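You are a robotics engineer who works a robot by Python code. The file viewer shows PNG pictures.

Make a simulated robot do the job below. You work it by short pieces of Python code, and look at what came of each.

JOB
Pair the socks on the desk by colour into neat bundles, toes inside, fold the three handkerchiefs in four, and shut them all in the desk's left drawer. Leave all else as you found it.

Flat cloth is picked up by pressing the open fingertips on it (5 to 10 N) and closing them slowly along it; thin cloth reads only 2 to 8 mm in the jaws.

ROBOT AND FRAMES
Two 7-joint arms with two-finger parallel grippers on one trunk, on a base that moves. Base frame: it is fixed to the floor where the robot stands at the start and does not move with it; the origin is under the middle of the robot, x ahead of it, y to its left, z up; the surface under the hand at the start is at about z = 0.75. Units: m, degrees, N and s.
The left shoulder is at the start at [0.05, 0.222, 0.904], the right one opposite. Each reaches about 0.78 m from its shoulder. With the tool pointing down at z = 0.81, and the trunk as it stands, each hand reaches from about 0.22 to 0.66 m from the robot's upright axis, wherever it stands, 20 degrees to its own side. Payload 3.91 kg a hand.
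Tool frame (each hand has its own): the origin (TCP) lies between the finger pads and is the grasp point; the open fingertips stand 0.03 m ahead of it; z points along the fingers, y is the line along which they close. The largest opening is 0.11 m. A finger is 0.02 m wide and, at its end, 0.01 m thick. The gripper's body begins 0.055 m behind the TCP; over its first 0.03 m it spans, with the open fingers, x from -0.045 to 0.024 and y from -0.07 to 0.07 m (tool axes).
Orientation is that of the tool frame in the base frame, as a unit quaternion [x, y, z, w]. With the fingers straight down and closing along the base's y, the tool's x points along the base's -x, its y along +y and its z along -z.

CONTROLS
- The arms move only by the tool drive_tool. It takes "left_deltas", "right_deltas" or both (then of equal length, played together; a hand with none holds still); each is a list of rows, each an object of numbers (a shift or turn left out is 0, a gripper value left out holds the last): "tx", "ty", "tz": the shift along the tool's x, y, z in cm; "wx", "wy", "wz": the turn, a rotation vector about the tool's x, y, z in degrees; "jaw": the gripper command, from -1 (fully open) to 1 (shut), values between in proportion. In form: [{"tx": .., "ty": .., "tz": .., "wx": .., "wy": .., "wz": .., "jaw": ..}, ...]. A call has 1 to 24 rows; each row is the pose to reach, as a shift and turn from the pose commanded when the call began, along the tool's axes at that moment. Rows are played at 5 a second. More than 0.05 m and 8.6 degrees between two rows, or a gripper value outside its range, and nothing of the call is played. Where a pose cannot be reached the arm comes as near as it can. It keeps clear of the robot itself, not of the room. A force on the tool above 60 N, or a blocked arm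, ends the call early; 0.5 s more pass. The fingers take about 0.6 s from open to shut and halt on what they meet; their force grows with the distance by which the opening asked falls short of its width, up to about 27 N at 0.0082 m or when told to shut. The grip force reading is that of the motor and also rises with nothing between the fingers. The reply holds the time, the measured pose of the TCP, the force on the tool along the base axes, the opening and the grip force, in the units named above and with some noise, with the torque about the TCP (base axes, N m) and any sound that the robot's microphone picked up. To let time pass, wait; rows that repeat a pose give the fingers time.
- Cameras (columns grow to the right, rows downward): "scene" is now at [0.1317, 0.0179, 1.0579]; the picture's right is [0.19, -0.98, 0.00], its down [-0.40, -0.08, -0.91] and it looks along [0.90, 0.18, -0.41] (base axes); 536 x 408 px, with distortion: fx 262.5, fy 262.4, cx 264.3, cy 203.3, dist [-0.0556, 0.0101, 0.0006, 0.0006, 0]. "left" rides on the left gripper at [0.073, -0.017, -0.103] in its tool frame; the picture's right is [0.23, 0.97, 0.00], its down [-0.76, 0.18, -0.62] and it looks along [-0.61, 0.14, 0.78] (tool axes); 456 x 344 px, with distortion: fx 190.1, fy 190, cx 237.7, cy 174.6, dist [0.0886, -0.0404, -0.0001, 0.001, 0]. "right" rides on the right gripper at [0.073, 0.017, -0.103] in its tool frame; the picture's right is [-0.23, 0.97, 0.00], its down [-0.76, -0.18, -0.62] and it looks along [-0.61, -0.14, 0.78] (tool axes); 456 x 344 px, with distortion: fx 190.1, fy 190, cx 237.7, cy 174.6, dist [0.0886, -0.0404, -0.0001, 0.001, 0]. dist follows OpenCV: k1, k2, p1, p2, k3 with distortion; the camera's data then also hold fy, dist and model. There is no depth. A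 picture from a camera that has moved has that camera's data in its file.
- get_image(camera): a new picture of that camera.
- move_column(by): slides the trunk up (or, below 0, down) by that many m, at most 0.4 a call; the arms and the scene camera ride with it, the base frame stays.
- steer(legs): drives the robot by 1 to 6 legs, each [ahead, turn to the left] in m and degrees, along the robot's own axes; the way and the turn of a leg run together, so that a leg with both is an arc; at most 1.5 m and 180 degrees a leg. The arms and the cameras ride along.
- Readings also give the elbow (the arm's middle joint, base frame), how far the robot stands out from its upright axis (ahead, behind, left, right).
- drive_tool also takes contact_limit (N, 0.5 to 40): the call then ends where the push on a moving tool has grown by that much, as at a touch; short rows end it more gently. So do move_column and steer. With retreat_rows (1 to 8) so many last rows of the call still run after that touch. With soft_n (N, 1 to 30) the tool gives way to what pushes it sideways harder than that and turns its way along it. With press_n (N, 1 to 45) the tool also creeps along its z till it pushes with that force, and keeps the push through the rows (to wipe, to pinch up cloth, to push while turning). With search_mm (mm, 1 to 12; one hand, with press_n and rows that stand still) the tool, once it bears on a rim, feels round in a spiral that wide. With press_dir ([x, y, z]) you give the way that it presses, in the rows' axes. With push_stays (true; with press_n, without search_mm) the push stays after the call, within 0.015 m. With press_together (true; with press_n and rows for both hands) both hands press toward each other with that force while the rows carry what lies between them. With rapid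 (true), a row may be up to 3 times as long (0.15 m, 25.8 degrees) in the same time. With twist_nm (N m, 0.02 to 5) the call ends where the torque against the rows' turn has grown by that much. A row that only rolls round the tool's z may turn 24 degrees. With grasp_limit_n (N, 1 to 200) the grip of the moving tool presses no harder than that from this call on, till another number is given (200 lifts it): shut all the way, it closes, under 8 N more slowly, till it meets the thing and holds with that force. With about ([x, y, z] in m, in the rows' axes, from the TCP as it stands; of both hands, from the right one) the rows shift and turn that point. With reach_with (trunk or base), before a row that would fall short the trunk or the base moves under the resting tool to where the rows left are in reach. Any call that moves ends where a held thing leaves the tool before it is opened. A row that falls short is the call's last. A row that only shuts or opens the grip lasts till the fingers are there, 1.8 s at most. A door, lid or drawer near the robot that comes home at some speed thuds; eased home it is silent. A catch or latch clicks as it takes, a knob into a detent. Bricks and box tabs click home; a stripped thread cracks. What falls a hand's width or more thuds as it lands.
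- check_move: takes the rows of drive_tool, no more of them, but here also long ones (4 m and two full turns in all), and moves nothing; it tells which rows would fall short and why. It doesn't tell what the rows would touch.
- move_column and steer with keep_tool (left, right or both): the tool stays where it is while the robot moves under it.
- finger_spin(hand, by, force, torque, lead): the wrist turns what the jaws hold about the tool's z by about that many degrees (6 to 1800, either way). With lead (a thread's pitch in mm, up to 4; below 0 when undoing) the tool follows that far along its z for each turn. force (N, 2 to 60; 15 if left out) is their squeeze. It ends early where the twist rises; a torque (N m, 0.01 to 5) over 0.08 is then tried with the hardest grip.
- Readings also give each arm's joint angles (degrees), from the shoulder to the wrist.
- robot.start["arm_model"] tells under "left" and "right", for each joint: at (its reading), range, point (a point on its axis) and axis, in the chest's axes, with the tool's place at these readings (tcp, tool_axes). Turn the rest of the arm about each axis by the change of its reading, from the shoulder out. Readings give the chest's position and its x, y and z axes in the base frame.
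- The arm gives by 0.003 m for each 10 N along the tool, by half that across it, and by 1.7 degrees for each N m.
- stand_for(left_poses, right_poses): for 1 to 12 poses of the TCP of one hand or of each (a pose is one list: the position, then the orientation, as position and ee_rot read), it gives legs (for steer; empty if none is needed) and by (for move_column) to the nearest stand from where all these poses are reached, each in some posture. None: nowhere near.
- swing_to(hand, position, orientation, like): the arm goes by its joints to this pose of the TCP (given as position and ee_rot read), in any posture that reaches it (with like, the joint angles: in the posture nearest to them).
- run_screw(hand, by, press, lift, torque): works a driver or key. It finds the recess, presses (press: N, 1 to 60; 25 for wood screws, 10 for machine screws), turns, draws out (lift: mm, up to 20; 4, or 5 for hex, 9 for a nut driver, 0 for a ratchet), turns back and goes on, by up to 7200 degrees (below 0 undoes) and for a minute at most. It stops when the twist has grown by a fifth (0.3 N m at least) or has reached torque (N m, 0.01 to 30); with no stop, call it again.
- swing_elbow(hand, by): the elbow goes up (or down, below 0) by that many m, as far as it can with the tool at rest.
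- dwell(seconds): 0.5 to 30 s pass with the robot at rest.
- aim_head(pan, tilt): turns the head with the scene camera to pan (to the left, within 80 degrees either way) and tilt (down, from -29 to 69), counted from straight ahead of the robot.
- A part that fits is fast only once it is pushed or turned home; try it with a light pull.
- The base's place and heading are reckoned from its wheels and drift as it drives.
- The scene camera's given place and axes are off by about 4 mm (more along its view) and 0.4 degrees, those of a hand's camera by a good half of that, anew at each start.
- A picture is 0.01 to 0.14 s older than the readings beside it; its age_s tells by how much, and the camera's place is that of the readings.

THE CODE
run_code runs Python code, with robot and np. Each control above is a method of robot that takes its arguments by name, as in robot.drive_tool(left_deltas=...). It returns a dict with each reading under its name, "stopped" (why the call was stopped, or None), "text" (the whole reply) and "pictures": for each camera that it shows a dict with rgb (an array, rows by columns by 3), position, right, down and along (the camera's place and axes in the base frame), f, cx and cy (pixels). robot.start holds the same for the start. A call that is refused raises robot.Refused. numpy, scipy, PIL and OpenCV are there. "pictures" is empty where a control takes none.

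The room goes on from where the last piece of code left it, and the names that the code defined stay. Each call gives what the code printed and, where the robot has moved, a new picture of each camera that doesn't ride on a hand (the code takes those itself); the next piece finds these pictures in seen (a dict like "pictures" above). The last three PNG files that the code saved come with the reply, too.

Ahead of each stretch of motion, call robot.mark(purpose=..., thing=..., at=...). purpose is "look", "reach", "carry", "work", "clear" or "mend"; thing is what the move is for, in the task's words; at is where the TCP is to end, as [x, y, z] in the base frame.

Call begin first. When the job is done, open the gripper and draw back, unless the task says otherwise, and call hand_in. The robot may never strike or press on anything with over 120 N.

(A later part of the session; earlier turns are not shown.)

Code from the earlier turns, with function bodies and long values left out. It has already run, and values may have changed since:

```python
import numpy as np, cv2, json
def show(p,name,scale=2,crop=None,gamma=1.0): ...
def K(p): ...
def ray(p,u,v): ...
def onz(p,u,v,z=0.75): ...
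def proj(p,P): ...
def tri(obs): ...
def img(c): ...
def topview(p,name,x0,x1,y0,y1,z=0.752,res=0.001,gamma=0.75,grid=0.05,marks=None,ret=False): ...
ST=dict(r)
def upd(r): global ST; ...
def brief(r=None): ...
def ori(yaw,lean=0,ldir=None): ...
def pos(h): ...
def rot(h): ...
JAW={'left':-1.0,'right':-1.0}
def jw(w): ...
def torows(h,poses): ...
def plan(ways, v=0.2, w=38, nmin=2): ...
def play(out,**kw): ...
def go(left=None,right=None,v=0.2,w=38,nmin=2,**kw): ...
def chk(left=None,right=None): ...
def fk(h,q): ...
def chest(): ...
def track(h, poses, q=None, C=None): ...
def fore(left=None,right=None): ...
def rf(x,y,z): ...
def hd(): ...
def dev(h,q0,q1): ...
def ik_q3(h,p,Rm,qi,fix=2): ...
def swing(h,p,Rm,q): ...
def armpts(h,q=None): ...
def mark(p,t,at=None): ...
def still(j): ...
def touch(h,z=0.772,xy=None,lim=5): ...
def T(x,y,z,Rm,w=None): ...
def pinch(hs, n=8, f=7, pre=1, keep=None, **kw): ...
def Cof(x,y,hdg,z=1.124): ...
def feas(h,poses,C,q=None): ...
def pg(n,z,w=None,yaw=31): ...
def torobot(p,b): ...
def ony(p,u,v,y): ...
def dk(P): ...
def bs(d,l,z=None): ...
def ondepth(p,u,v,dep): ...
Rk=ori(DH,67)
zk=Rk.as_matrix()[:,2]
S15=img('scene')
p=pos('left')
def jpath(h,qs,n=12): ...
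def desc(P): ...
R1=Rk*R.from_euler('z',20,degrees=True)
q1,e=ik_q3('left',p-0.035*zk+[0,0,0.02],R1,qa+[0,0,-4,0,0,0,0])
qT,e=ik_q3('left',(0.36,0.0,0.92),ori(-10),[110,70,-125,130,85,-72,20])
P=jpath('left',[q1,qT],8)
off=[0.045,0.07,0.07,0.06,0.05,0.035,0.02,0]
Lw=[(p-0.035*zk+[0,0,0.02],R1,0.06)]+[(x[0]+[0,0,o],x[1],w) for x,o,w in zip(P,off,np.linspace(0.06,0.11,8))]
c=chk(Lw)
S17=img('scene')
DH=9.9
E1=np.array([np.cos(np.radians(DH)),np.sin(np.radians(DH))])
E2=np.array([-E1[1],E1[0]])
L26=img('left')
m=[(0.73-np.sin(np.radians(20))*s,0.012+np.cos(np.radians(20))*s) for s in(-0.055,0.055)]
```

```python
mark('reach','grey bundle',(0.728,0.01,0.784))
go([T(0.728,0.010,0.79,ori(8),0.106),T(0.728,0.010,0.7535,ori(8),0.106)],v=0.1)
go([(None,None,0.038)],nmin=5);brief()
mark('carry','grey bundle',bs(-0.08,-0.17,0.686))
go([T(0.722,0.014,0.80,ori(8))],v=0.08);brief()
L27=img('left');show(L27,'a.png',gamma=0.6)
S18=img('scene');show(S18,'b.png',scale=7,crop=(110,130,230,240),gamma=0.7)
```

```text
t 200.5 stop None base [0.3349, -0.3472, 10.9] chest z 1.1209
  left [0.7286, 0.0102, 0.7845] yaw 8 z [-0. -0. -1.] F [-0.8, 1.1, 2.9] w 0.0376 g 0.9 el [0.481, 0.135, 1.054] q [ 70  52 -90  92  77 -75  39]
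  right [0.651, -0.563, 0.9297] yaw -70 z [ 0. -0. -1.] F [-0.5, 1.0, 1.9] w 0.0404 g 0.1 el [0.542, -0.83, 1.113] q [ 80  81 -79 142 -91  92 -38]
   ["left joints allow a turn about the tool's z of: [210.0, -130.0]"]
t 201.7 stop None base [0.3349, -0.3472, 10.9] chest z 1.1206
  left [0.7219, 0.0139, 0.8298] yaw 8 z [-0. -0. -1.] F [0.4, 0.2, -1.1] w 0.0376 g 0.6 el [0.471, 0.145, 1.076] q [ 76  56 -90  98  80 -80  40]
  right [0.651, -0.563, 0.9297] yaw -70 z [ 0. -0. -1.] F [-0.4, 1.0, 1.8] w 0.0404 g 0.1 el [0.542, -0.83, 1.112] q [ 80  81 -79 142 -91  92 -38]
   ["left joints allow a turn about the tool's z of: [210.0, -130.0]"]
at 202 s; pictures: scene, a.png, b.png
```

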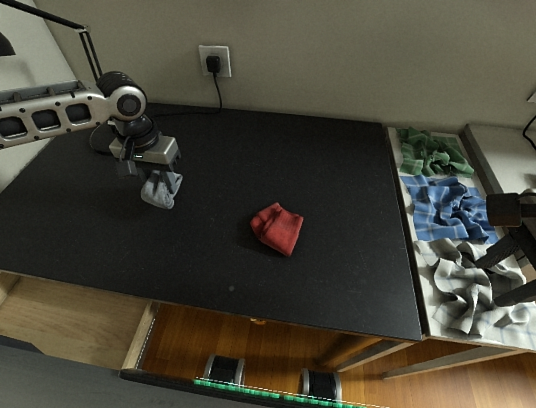

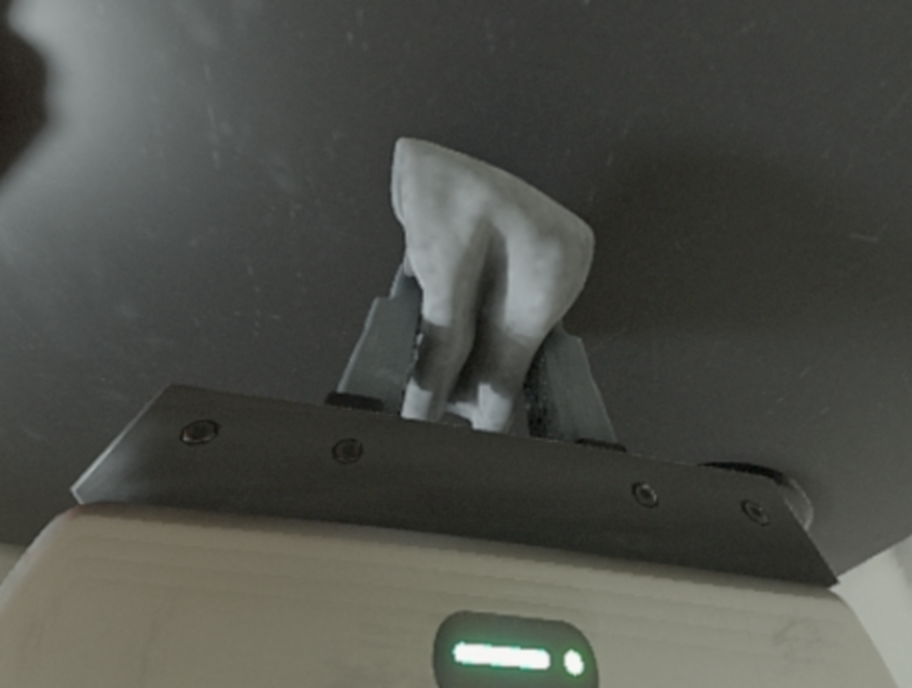

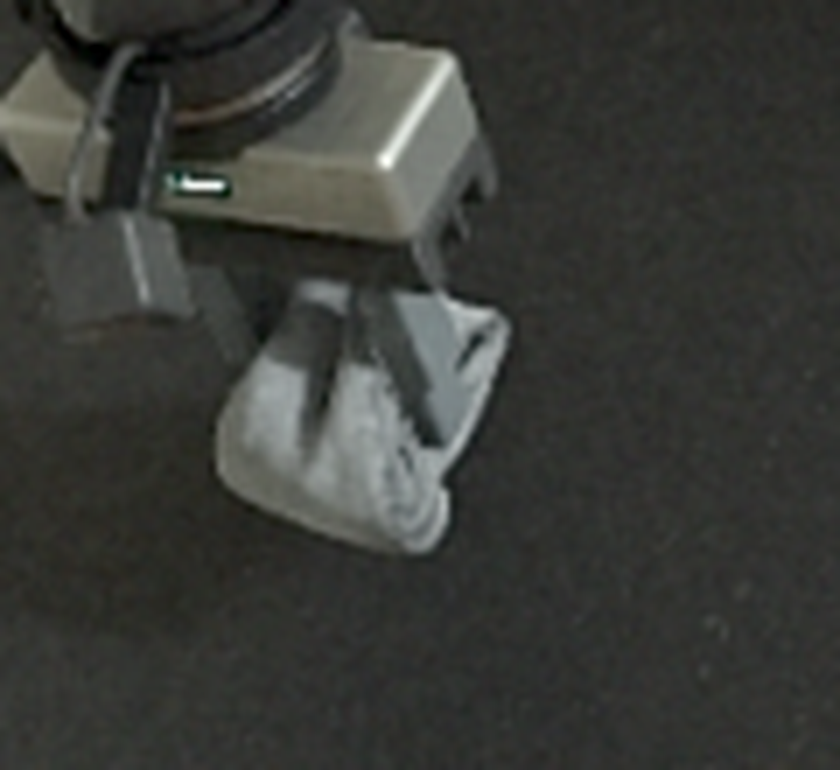

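```python
tg=bs(-0.085,-0.172)
Lw=[T(0.58,0.06,0.805,ori(45)),T(0.44,0.18,0.79,ori(88)),T(*tg,0.735,ori(100))]
fore(Lw+[T(*tg,0.655,ori(100))]);c=chk(Lw+[T(*tg,0.655,ori(100))])
if 'short' not in c['text']:
    go(Lw,v=0.15,w=30);brief()
    L28=img('left');show(L28,'a.png',gamma=0.7)
    topview(L28,'b.png',0.2,0.52,0.05,0.38,res=0.0005,z=0.708,grid=0.02,marks=[tg])
```

```text
left [0.708 0.016 0.831] [ 75  59 -90 101  80 -79  44] el [0.46 0.15 1.08] e 0.000
left [0.621 0.042 0.835] [ 73  76 -90 118  78 -77  66] el [0.37 0.18 1.09] e 0.000
left [0.513 0.109 0.832] [ 69 101 -93 126  78 -68  81] el [0.25 0.17 1.13] e 0.000
left [0.409 0.21  0.804] [  67  116 -103  112   86  -55   79] el [0.19 0.13 1.16] e 0.000
left [0.382 0.236 0.685] [  66   99 -126   92   93  -30   79] el [0.25 0.17 1.12] e 0.000
check: every row is in reach
t 206.0 stop None base [0.3349, -0.3472, 10.9] chest z 1.1222
  left [0.3824, 0.2361, 0.7632] yaw 100 z [ 0. -0. -1.] F [0.8, -1.3, 2.2] w 0.0375 g 0.0 el [0.198, 0.14, 1.154] q [  66  113 -112  103   90  -46   78]
  right [0.651, -0.5631, 0.9296] yaw -70 z [ 0. -0. -1.] F [-0.9, 0.7, 1.2] w 0.0404 g 0.1 el [0.542, -0.83, 1.114] q [ 79  81 -80 142 -91  91 -38]
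   ["left joints allow a turn about the tool's z of: [250.0, -90.0]"]
at 206 s; pictures: scene, a.png, b.png
```

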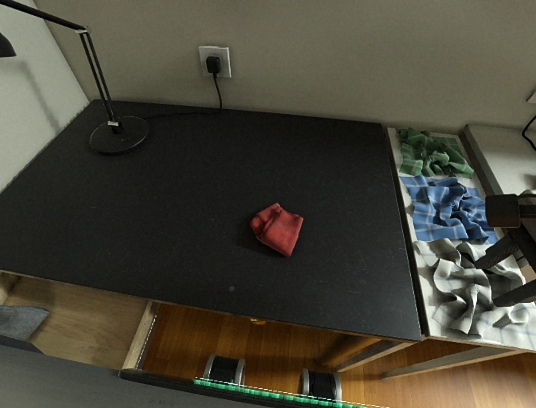

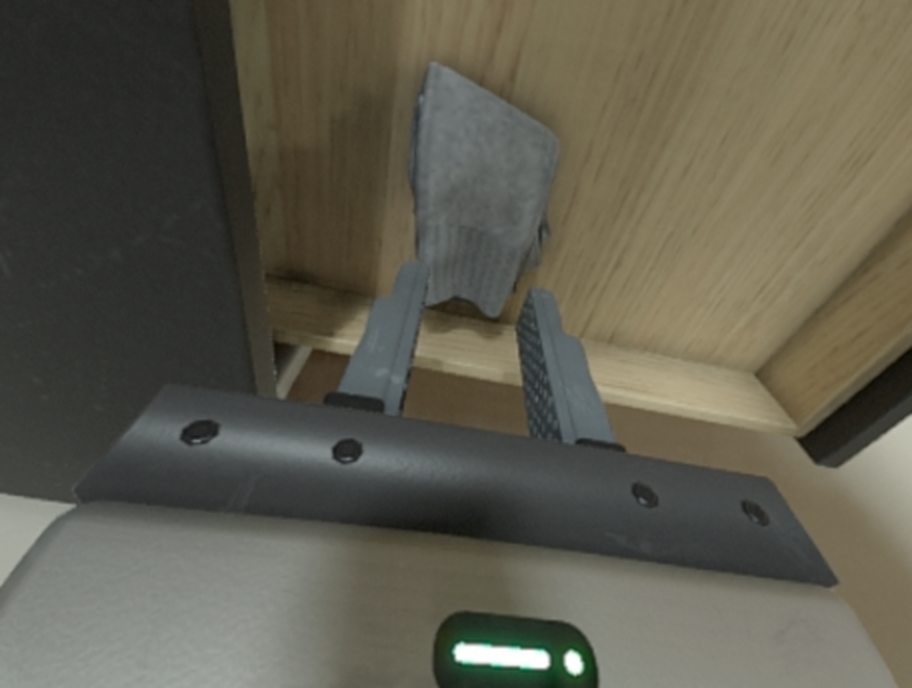

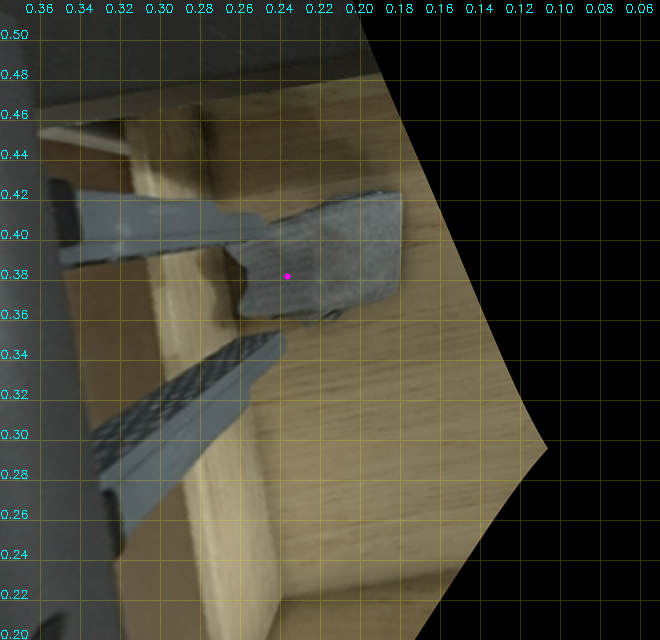

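```python
show(L28,'a.png',scale=7,crop=(180,20,310,180),gamma=0.7)
S19=img('scene');show(S19,'b.png',scale=9,crop=(0,280,90,360),gamma=0.6)
print(tri([(L28,217,31.5),(S19,50,312)]))
topview(L28,'c.png',0.3,0.5,0.12,0.34,res=0.0004,z=0.675,grid=0.02)
```

```text
(array([0.4309, 0.1847, 0.6449]), [array([-4.5, -1.7]), array([-1.1,  1.9])])
at 206 s; pictures: a.png, b.png, c.png
```

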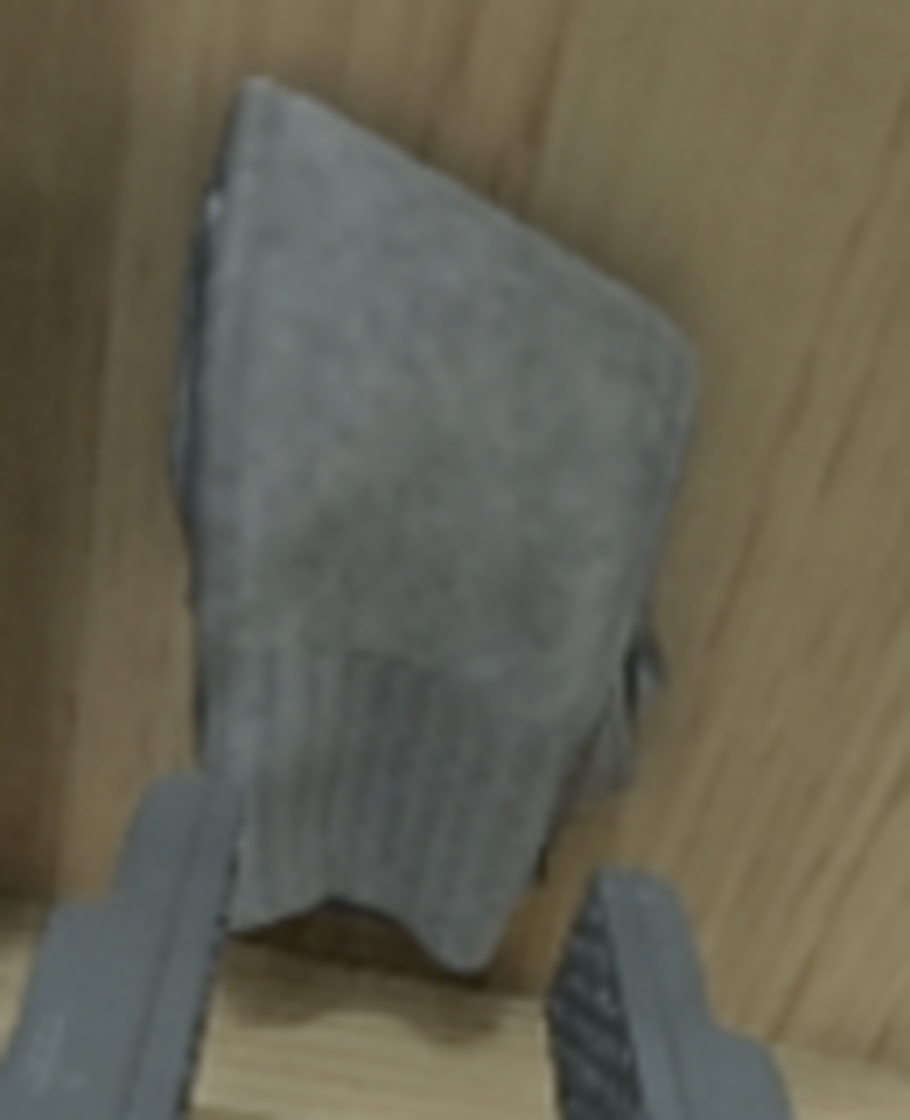

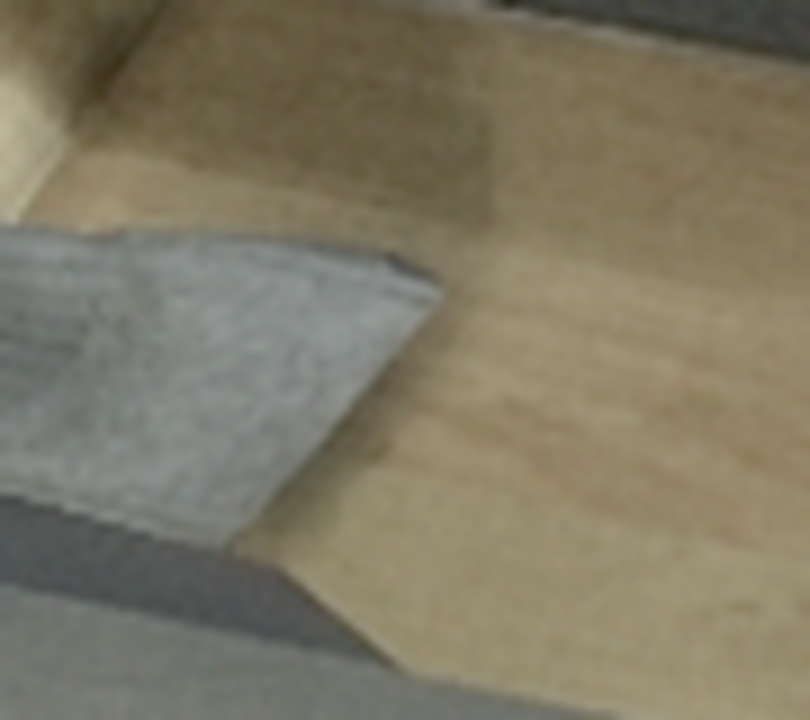

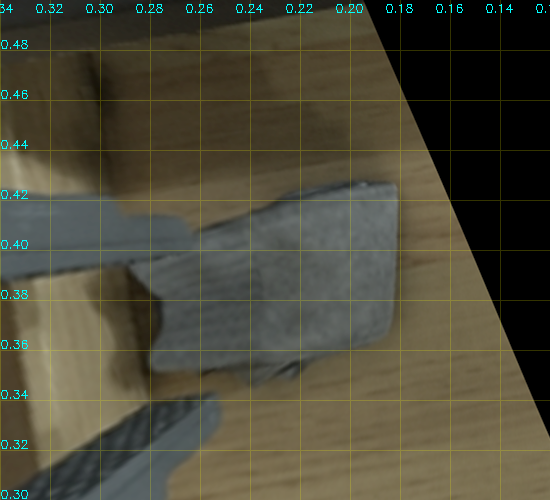

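```python
mark('reach','red bundle',(0.722,-0.24,0.784))
go([T(0.385,0.19,0.79,ori(40),0.07)]);
L29=img('left');show(L29,'a.png',gamma=0.7)
go([T(0.55,-0.03,0.85,ori(15),0.1),T(0.722,-0.24,0.825,ori(0),0.11)]);brief()
L30=img('left')
m=[(0.722,-0.24+s) for s in(-0.055,0.055)]
topview(L30,'b.png',0.64,0.84,-0.35,-0.13,res=0.0004,z=0.77,grid=0.02,marks=m)
uv=proj(L29,(0.385,0.235,0.67))[0].astype(int);show(L29,'c.png',scale=6,crop=(max(uv[0]-80,0),max(uv[1]-60,0),uv[0]+80,uv[1]+60),gamma=0.7)
```

```text
t 211.9 stop None base [0.3349, -0.3472, 10.9] chest z 1.1207
  left [0.7208, -0.2406, 0.8559] yaw -0 z [ 0.  0. -1.] F [-2.0, 0.3, 0.7] w 0.1095 g 0.0 el [0.593, 0.018, 1.04] q [ 73  21 -84 100  74 -92  68]
  right [0.651, -0.5628, 0.9297] yaw -70 z [ 0. -0. -1.] F [-2.0, -0.2, 1.6] w 0.0404 g 0.0 el [0.542, -0.83, 1.112] q [ 80  81 -79 142 -91  92 -38]
   ["left joints allow a turn about the tool's z of: [240.0, -110.0]"]
at 212 s; pictures: scene, a.png, b.png, c.png
```

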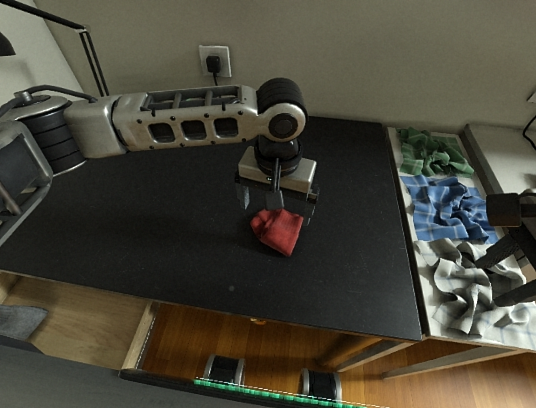

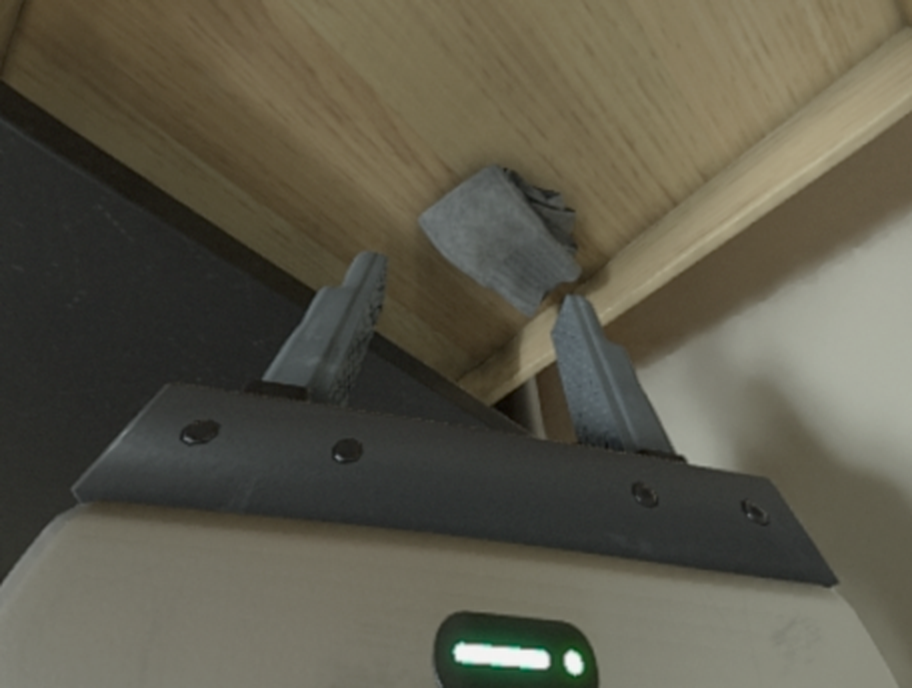

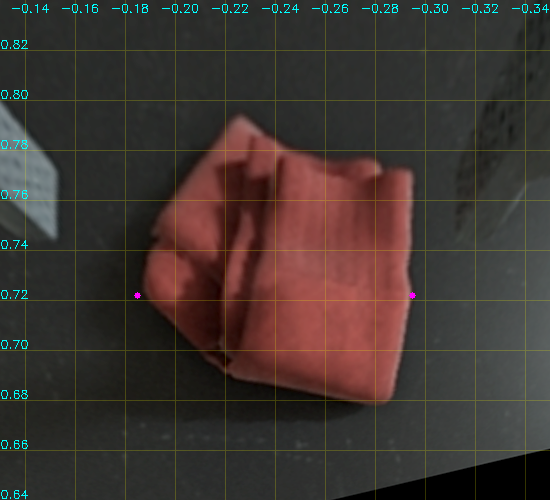

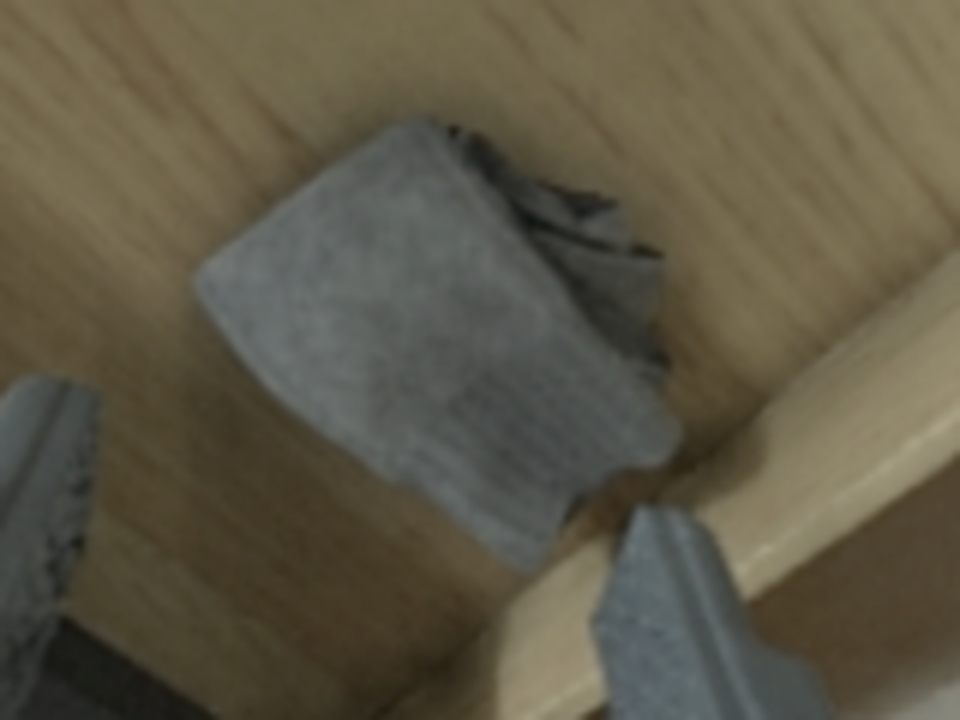

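```python
print('grey cuff',tri([(L28,213.5,152.5),(L29,265,158)]),tri([(L28,247,158),(L29,290,136)]))
go([T(0.718,-0.2415,0.79,ori(7),0.11),T(0.718,-0.2415,0.7535,ori(7),0.11)],v=0.08)
upd(robot.drive_tool(left_deltas=[still(1)]*2,grasp_limit_n=2.5));JAW['left']=1;brief()
mark('carry','red bundle',bs(-0.2,-0.175,0.686))
go([T(0.712,-0.232,0.80,ori(7))],v=0.08);brief()
L31=img('left');show(L31,'a.png',gamma=0.6)
S18=img('scene');show(S18,'b.png',scale=7,crop=(220,160,340,280),gamma=0.7)
```

```text
grey cuff (array([0.3962, 0.2653, 0.711 ]), [array([ 0. , -0.1]), array([0. , 0.1])]) (array([0.3569, 0.2718, 0.6863]), [array([ 0.3, -0.8]), array([0.4, 0.6])])
t 219.2 stop None base [0.3349, -0.3472, 10.9] chest z 1.1216
  left [0.7187, -0.2413, 0.783] yaw 7 z [ 0. -0. -1.] F [-0.3, -1.2, 3.3] w 0.0307 g 1.5 el [0.583, 0.012, 1.007] q [ 66  20 -89  96  67 -85  72]
  right [0.6509, -0.563, 0.9297] yaw -70 z [ 0. -0. -1.] F [-1.4, -0.3, 1.4] w 0.0404 g 0.1 el [0.542, -0.83, 1.113] q [ 79  81 -79 142 -91  91 -38]
   ["left joints allow a turn about the tool's z of: [250.0, -130.0]"]
t 220.7 stop None base [0.3349, -0.3472, 10.9] chest z 1.1216
  left [0.7117, -0.2326, 0.8298] yaw 7 z [ 0. -0. -1.] F [-0.2, -1.0, 0.4] w 0.0246 g 1.6 el [0.583, 0.026, 1.026] q [ 70  23 -86 102  71 -90  75]
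  right [0.651, -0.563, 0.9296] yaw -70 z [ 0. -0. -1.] F [-1.5, -0.3, 1.3] w 0.0404 g 0.0 el [0.542, -0.83, 1.113] q [ 79  81 -79 142 -91  91 -38]
   ["left joints allow a turn about the tool's z of: [250.0, -110.0]"]
at 221 s; pictures: scene, a.png, b.png
```

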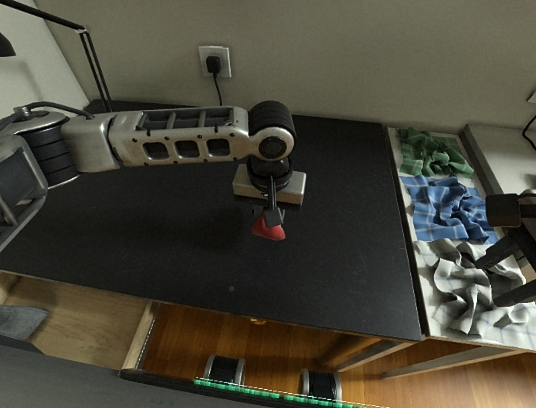

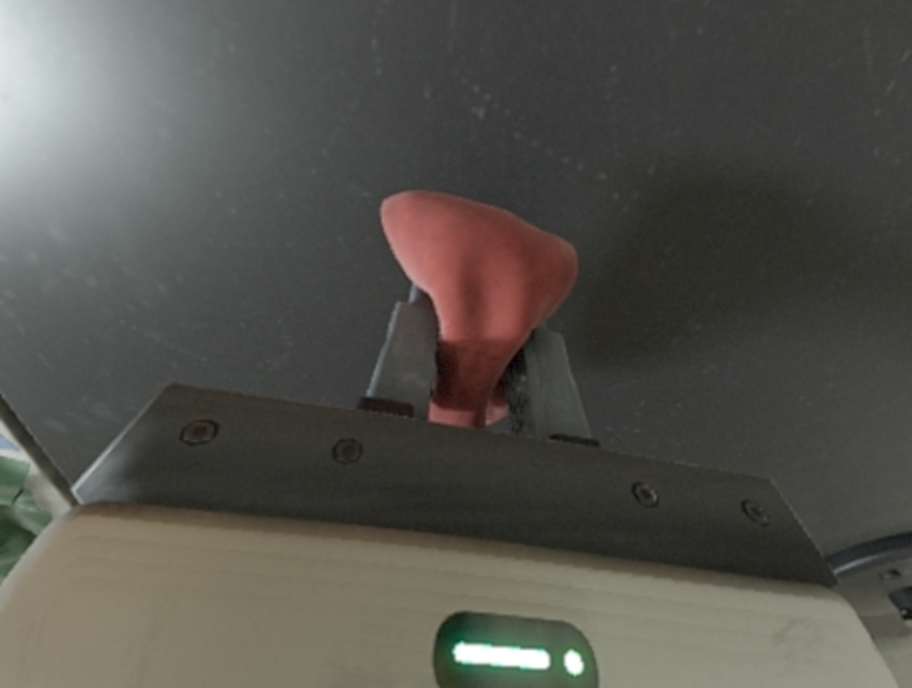

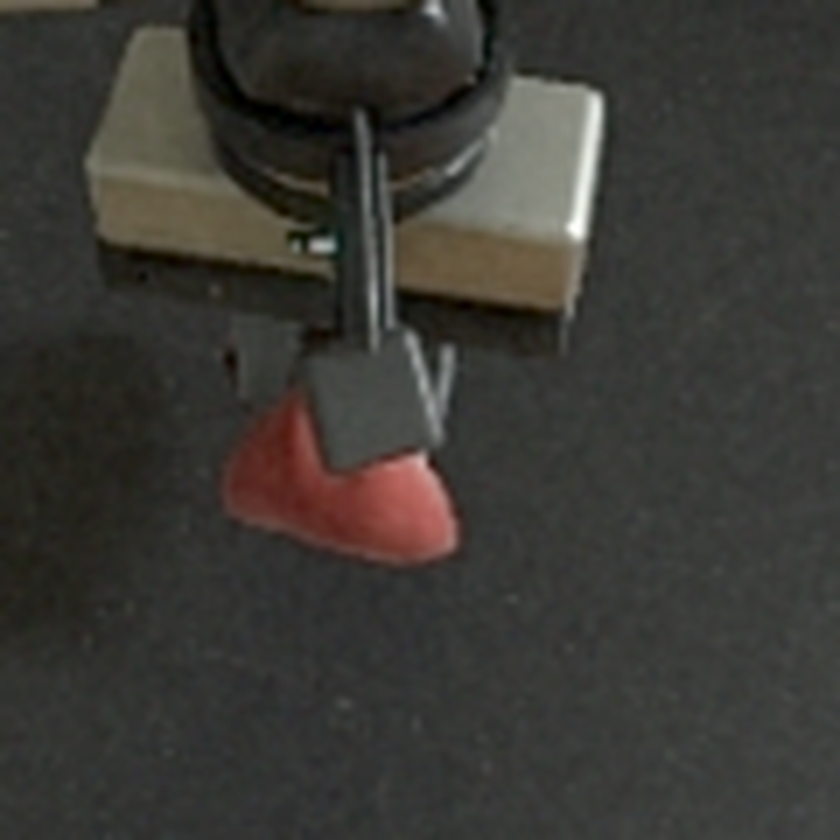

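```python
tg=bs(-0.205,-0.192)
Lw=[T(0.58,-0.03,0.80,ori(40)),T(0.42,0.11,0.785,ori(80)),T(*tg,0.735,ori(100)),T(*tg,0.66,ori(100))]
c=chk(Lw)
if 'short' not in c['text']:
    go(Lw[:3],v=0.15,w=30);brief()
    L32=img('left');show(L32,'a.png',gamma=0.7)
    go(Lw[3:],v=0.07);brief()
    L33=img('left');show(L33,'b.png',gamma=0.7)
```

```text
check: every row is in reach
t 226.4 stop None base [0.3349, -0.3472, 10.9] chest z 1.1215
  left [0.2681, 0.1969, 0.7671] yaw 100 z [-0.01  0.   -1.  ] F [1.0, -2.4, 0.8] w 0.018 g 2.7 el [0.155, 0.099, 1.203] q [  57  127 -119  111   92  -32   68]
  right [0.651, -0.563, 0.9294] yaw -70 z [ 0. -0. -1.] F [-0.2, 0.5, 1.9] w 0.0404 g 0.0 el [0.542, -0.83, 1.113] q [ 79  81 -79 142 -91  91 -38]
   ["left joints allow a turn about the tool's z of: [240.0, -160.0]"]
t 228.4 stop None base [0.3349, -0.3472, 10.9] chest z 1.1224
  left [0.2669, 0.1961, 0.6902] yaw 100 z [ 0.  0. -1.] F [1.1, -0.3, 1.5] w 0.018 g 2.4 el [0.205, 0.144, 1.157] q [  59  110 -134  101   90  -16   75]
  right [0.6509, -0.5631, 0.9296] yaw -70 z [ 0. -0. -1.] F [-0.6, -0.2, 2.8] w 0.0404 g 0.0 el [0.542, -0.83, 1.114] q [ 79  81 -80 142 -91  91 -38]
   ["left joints allow a turn about the tool's z of: [240.0, -100.0]"]
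at 228 s; pictures: scene, a.png, b.png
```

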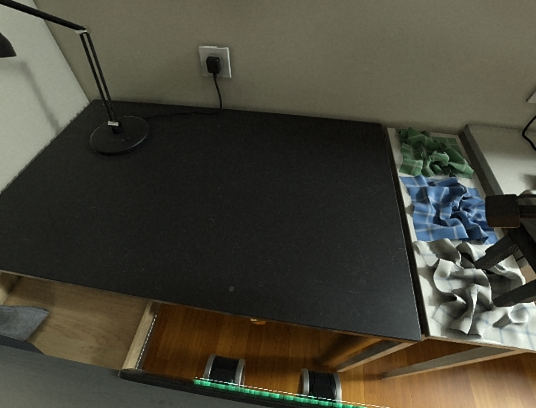

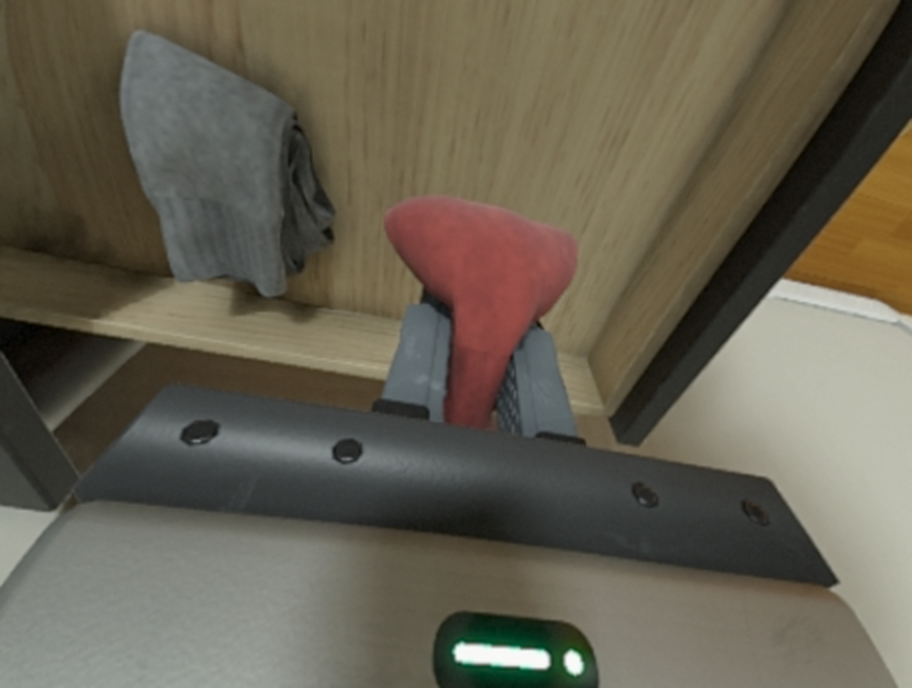

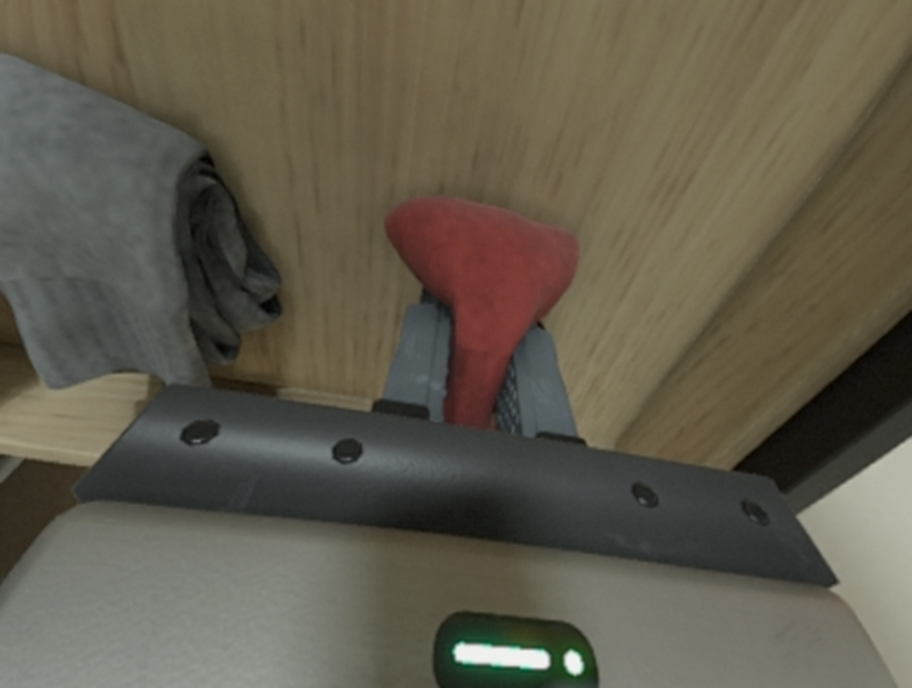

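```python
X,res=tri([(L32,294.5,179),(L33,307,223)]);print(X,res,dk(X))
zf=float(np.clip(X[2],0.643,0.654))
go([T(*tg,zf+0.005,ori(100))],v=0.04)
mark('clear','red bundle',T(*tg,0.76,ori(100))[0])
JAW['left']=jw(0.018)
go([(None,None,0.095)],nmin=4,grasp_limit_n=200)
go([T(*(tg+[0.03,-0.02]),0.765,ori(90),0.095)],v=0.1);brief()
L34=img('left');show(L34,'a.png',gamma=0.7)
topview(L34,'b.png',0.16,0.48,0.08,0.34,res=0.0004,z=0.675,grid=0.02)
```

```text
[0.15   0.2642 0.6523] [array([-1.2,  0.3]), array([ 1.6, -0.2])] [-0.309  -0.1047]
t 232.3 stop None base [0.3349, -0.3472, 10.9] chest z 1.121
  left [0.298, 0.1766, 0.7957] yaw 90 z [-0.01  0.   -1.  ] F [-1.4, -1.4, -0.8] w 0.0953 g 0.1 el [0.161, 0.094, 1.225] q [  50  129 -110  120   88  -34   66]
  right [0.651, -0.5629, 0.9297] yaw -70 z [ 0. -0. -1.] F [-0.4, -0.1, 3.1] w 0.0404 g 0.0 el [0.542, -0.83, 1.113] q [ 80  81 -79 142 -91  92 -38]
   ["left joints allow a turn about the tool's z of: [230.0, -100.0]"]
at 232 s; pictures: scene, a.png, b.png
```

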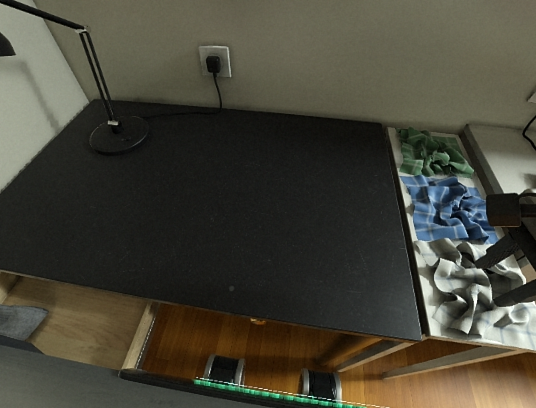

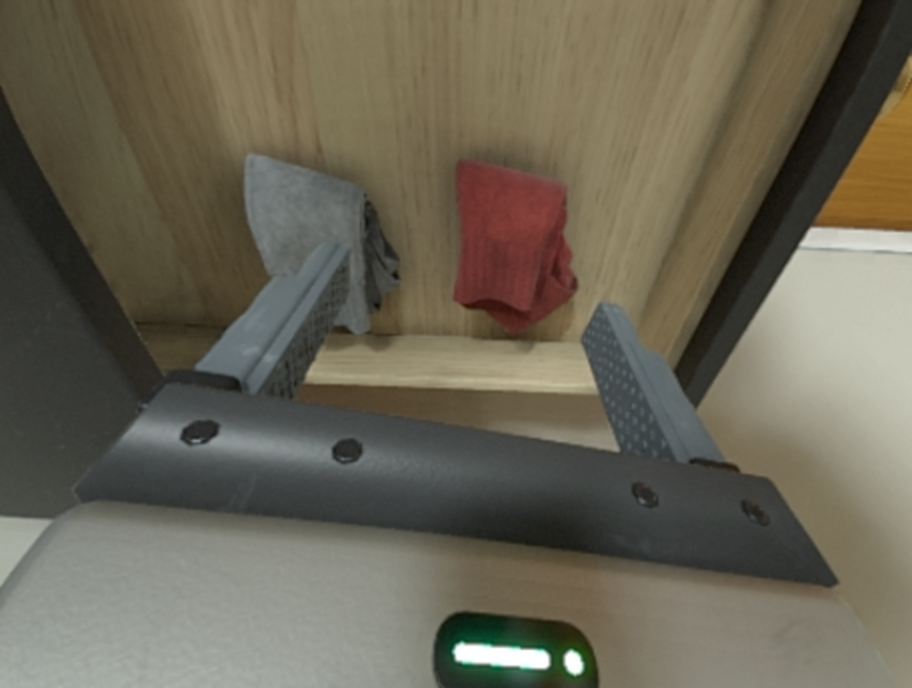

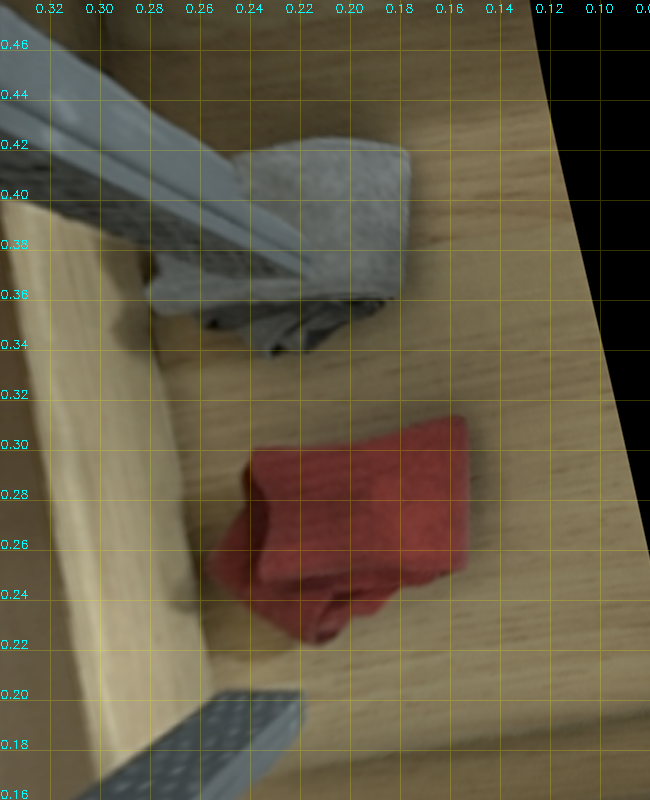

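```python
R35=img('right');show(R35,'a.png',gamma=0.8)
S20=img('scene');topview(S20,'b.png',0.58,1.28,-0.82,-0.42,res=0.0006,z=0.755,gamma=0.9)
topview(R35,'c.png',0.58,1.0,-0.82,-0.46,res=0.0004,z=0.755,gamma=0.9,grid=0.02)
```

```text
at 232 s; pictures: a.png, b.png, c.png
```

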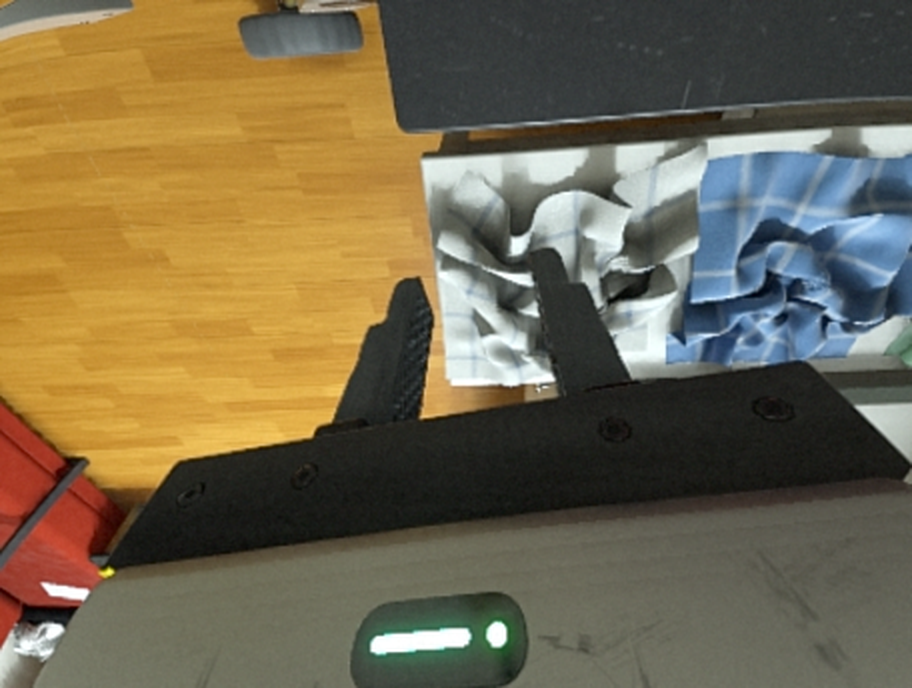

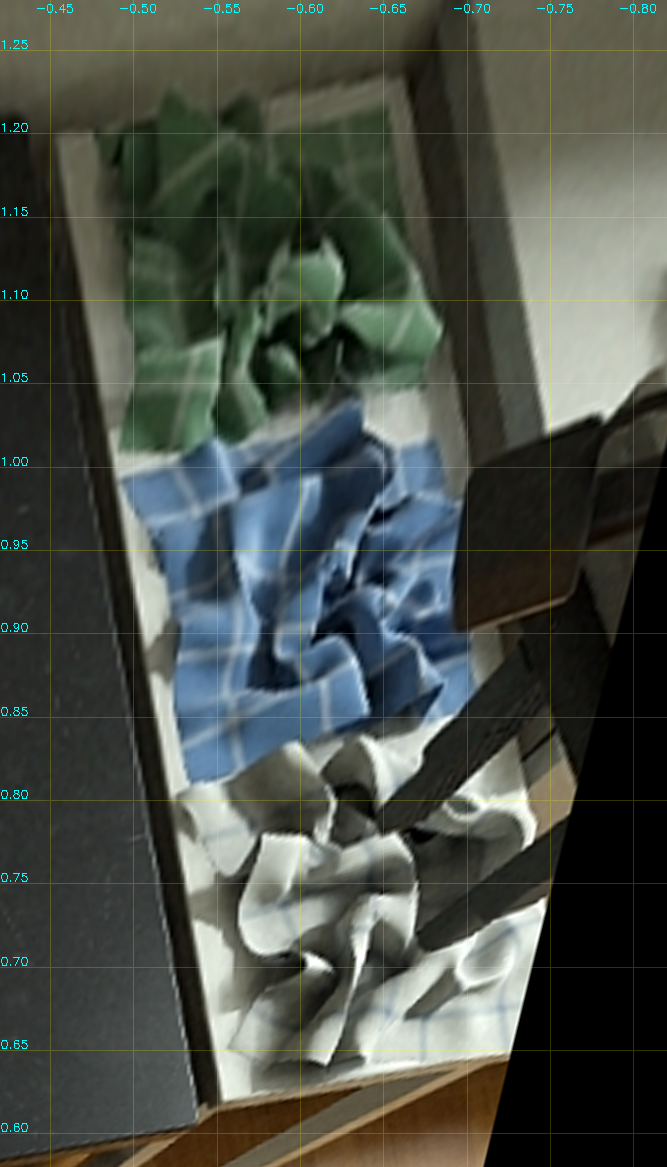

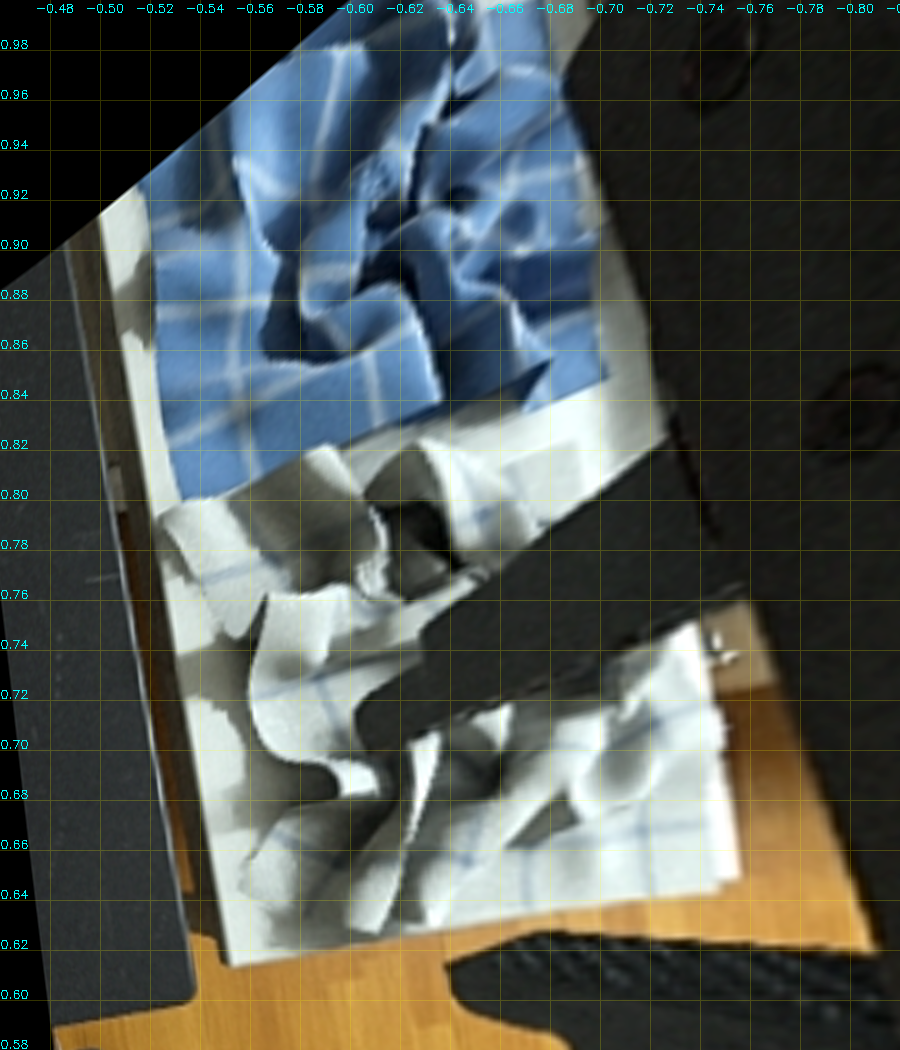

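```python
Lw=[((0.34,0.14,0.85),ori(20),0.06),((0.43,0.07,0.89),ori(-70),0.04)]
fore(Lw);c=chk(Lw)
mark('reach','white handkerchief',(0.645,-0.575,0.782))
if 'short' not in c['text']:
    go(Lw);brief()
    L36=img('left');show(L36,'a.png',gamma=0.7)
for hh in (-12,-18):
    print(hh);C=Cof(0.335,-0.347,hh)
    feas('left',[((0.645,-0.575,0.783),ori(-80)),((0.82,-0.55,0.783),ori(-80))],C,q=[90,0,-105,95,90,-72,0])
    feas('right',[((0.668,-0.735,0.783),ori(-80)),((0.865,-0.68,0.783),ori(-80))],C,q=[85,35,-95,85,-90,78,-60])
```

```text
left [0.3   0.175 0.799] [  50  129 -109  121   88  -34   63] el [0.16 0.09 1.23] e 0.000
left [0.32  0.157 0.831] [  48  133 -102  128   88  -39   30] el [0.16 0.08 1.25] e 0.000
left [0.348 0.133 0.856] [ 46 135 -94 134  88 -43  -2] el [0.16 0.07 1.26] e 0.000
left [0.384 0.105 0.875] [ 44 133 -85 141  87 -48 -30] el [0.17 0.08 1.26] e 0.000
left [0.43 0.07 0.89] [ 43 125 -72 144  86 -57 -56] el [0.19 0.11 1.24] e 0.011
check: left hand would fall short: row 21, 22 (row 21: joint 4 at its end (1 is at the shoulder); short by 0.011 m and 7.0 degrees; the last pose is in reach with the trunk moved by 0.05 m; with reach_with the robot looks for a place from which the rows are in reach)
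-12
  left [ 0.645 -0.575  0.783] [  79  -18 -109   68   85  -72   20] el [ 0.67 -0.3   1.06] e 0.000
  left [ 0.82  -0.55   0.783] [ 72 -23 -91  18  78 -77 -24] el [ 0.65 -0.32  1.04] e 0.014
  right [ 0.668 -0.735  0.783] [  80   62 -107  103 -101   66  -69] el [ 0.43 -0.86  1.09] e 0.000
  right [ 0.865 -0.68   0.783] [ 77  21 -97  44 -90  73 -88] el [ 0.59 -0.72  1.06] e 0.000
-18
  left [ 0.645 -0.575  0.783] [  81  -11 -109   75   85  -71   26] el [ 0.7  -0.31  1.07] e 0.000
  left [ 0.82  -0.55   0.783] [  79   -9 -108   40   95  -72  -12] el [ 0.7  -0.3   1.06] e 0.000
  right [ 0.668 -0.735  0.783] [  79   53 -104   97 -100   69  -71] el [ 0.43 -0.85  1.08] e 0.000
  right [ 0.865 -0.68   0.783] [ 76   5 -96  24 -89  74 -98] el [ 0.59 -0.67  1.05] e 0.000
at 232 s; pictures: scene
```

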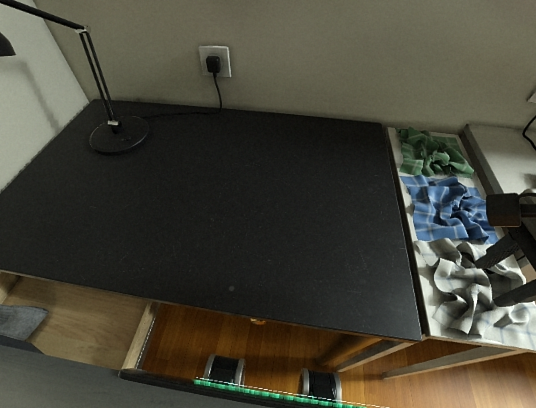

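```python
Lw=[((0.37,0.16,0.84),ori(20),0.06),((0.50,0.08,0.87),ori(-70),0.04)]
c=chk(Lw)
if 'short' not in c['text']:
    go(Lw);brief()
    L36=img('left');show(L36,'a.png',gamma=0.7)
```

```text
check: every row is in reach
t 237.2 stop None base [0.3349, -0.3472, 10.9] chest z 1.1213
  left [0.5004, 0.0804, 0.87] yaw -70 z [-0.  0. -1.] F [-1.5, 1.7, 0.1] w 0.0393 g 0.1 el [0.246, 0.159, 1.171] q [ 46 106 -68 135  83 -68 -48]
  right [0.651, -0.563, 0.9297] yaw -70 z [ 0. -0. -1.] F [-1.2, 0.8, 2.9] w 0.0404 g 0.0 el [0.542, -0.83, 1.113] q [ 79  81 -79 142 -91  92 -38]
   ["left joints allow a turn about the tool's z of: [120.0, -220.0]"]
at 237 s; pictures: scene, a.png
```

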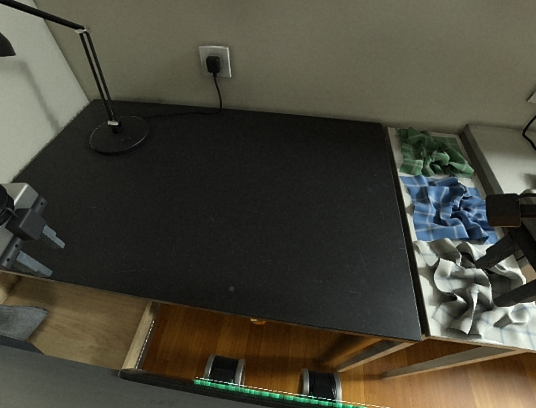

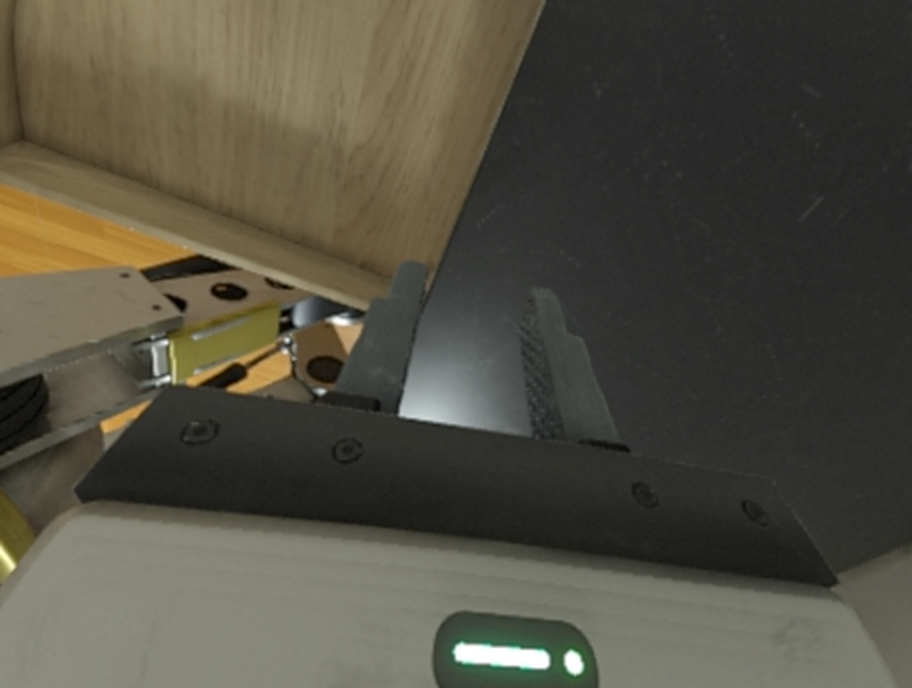

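```python
upd(robot.steer(legs=[[0,-25]]));brief()
upd(robot.aim_head(pan=0,tilt=55))
S21=img('scene');show(S21,'a.png',gamma=0.9)
topview(S21,'b.png',0.58,0.9,-0.82,-0.48,res=0.0004,z=0.755,gamma=1.0,grid=0.02)
R36=img('right');show(R36,'c.png',gamma=1.0)
```

```text
t 239.0 stop None base [0.3344, -0.349, -14.1] chest z 1.1213
  left [0.6633, -0.028, 0.8699] yaw -95 z [ 0.  0. -1.] F [-0.1, 1.0, 0.2] w 0.0393 g 0.1 el [0.464, 0.149, 1.171] q [ 46 106 -68 135  83 -68 -49]
  right [0.5317, -0.6758, 0.9296] yaw -95 z [-0. -0. -1.] F [-0.4, 1.7, 2.3] w 0.0404 g 0.1 el [0.321, -0.873, 1.113] q [ 79  81 -79 142 -91  92 -38]
at 240 s; pictures: scene, a.png, b.png, c.png
```

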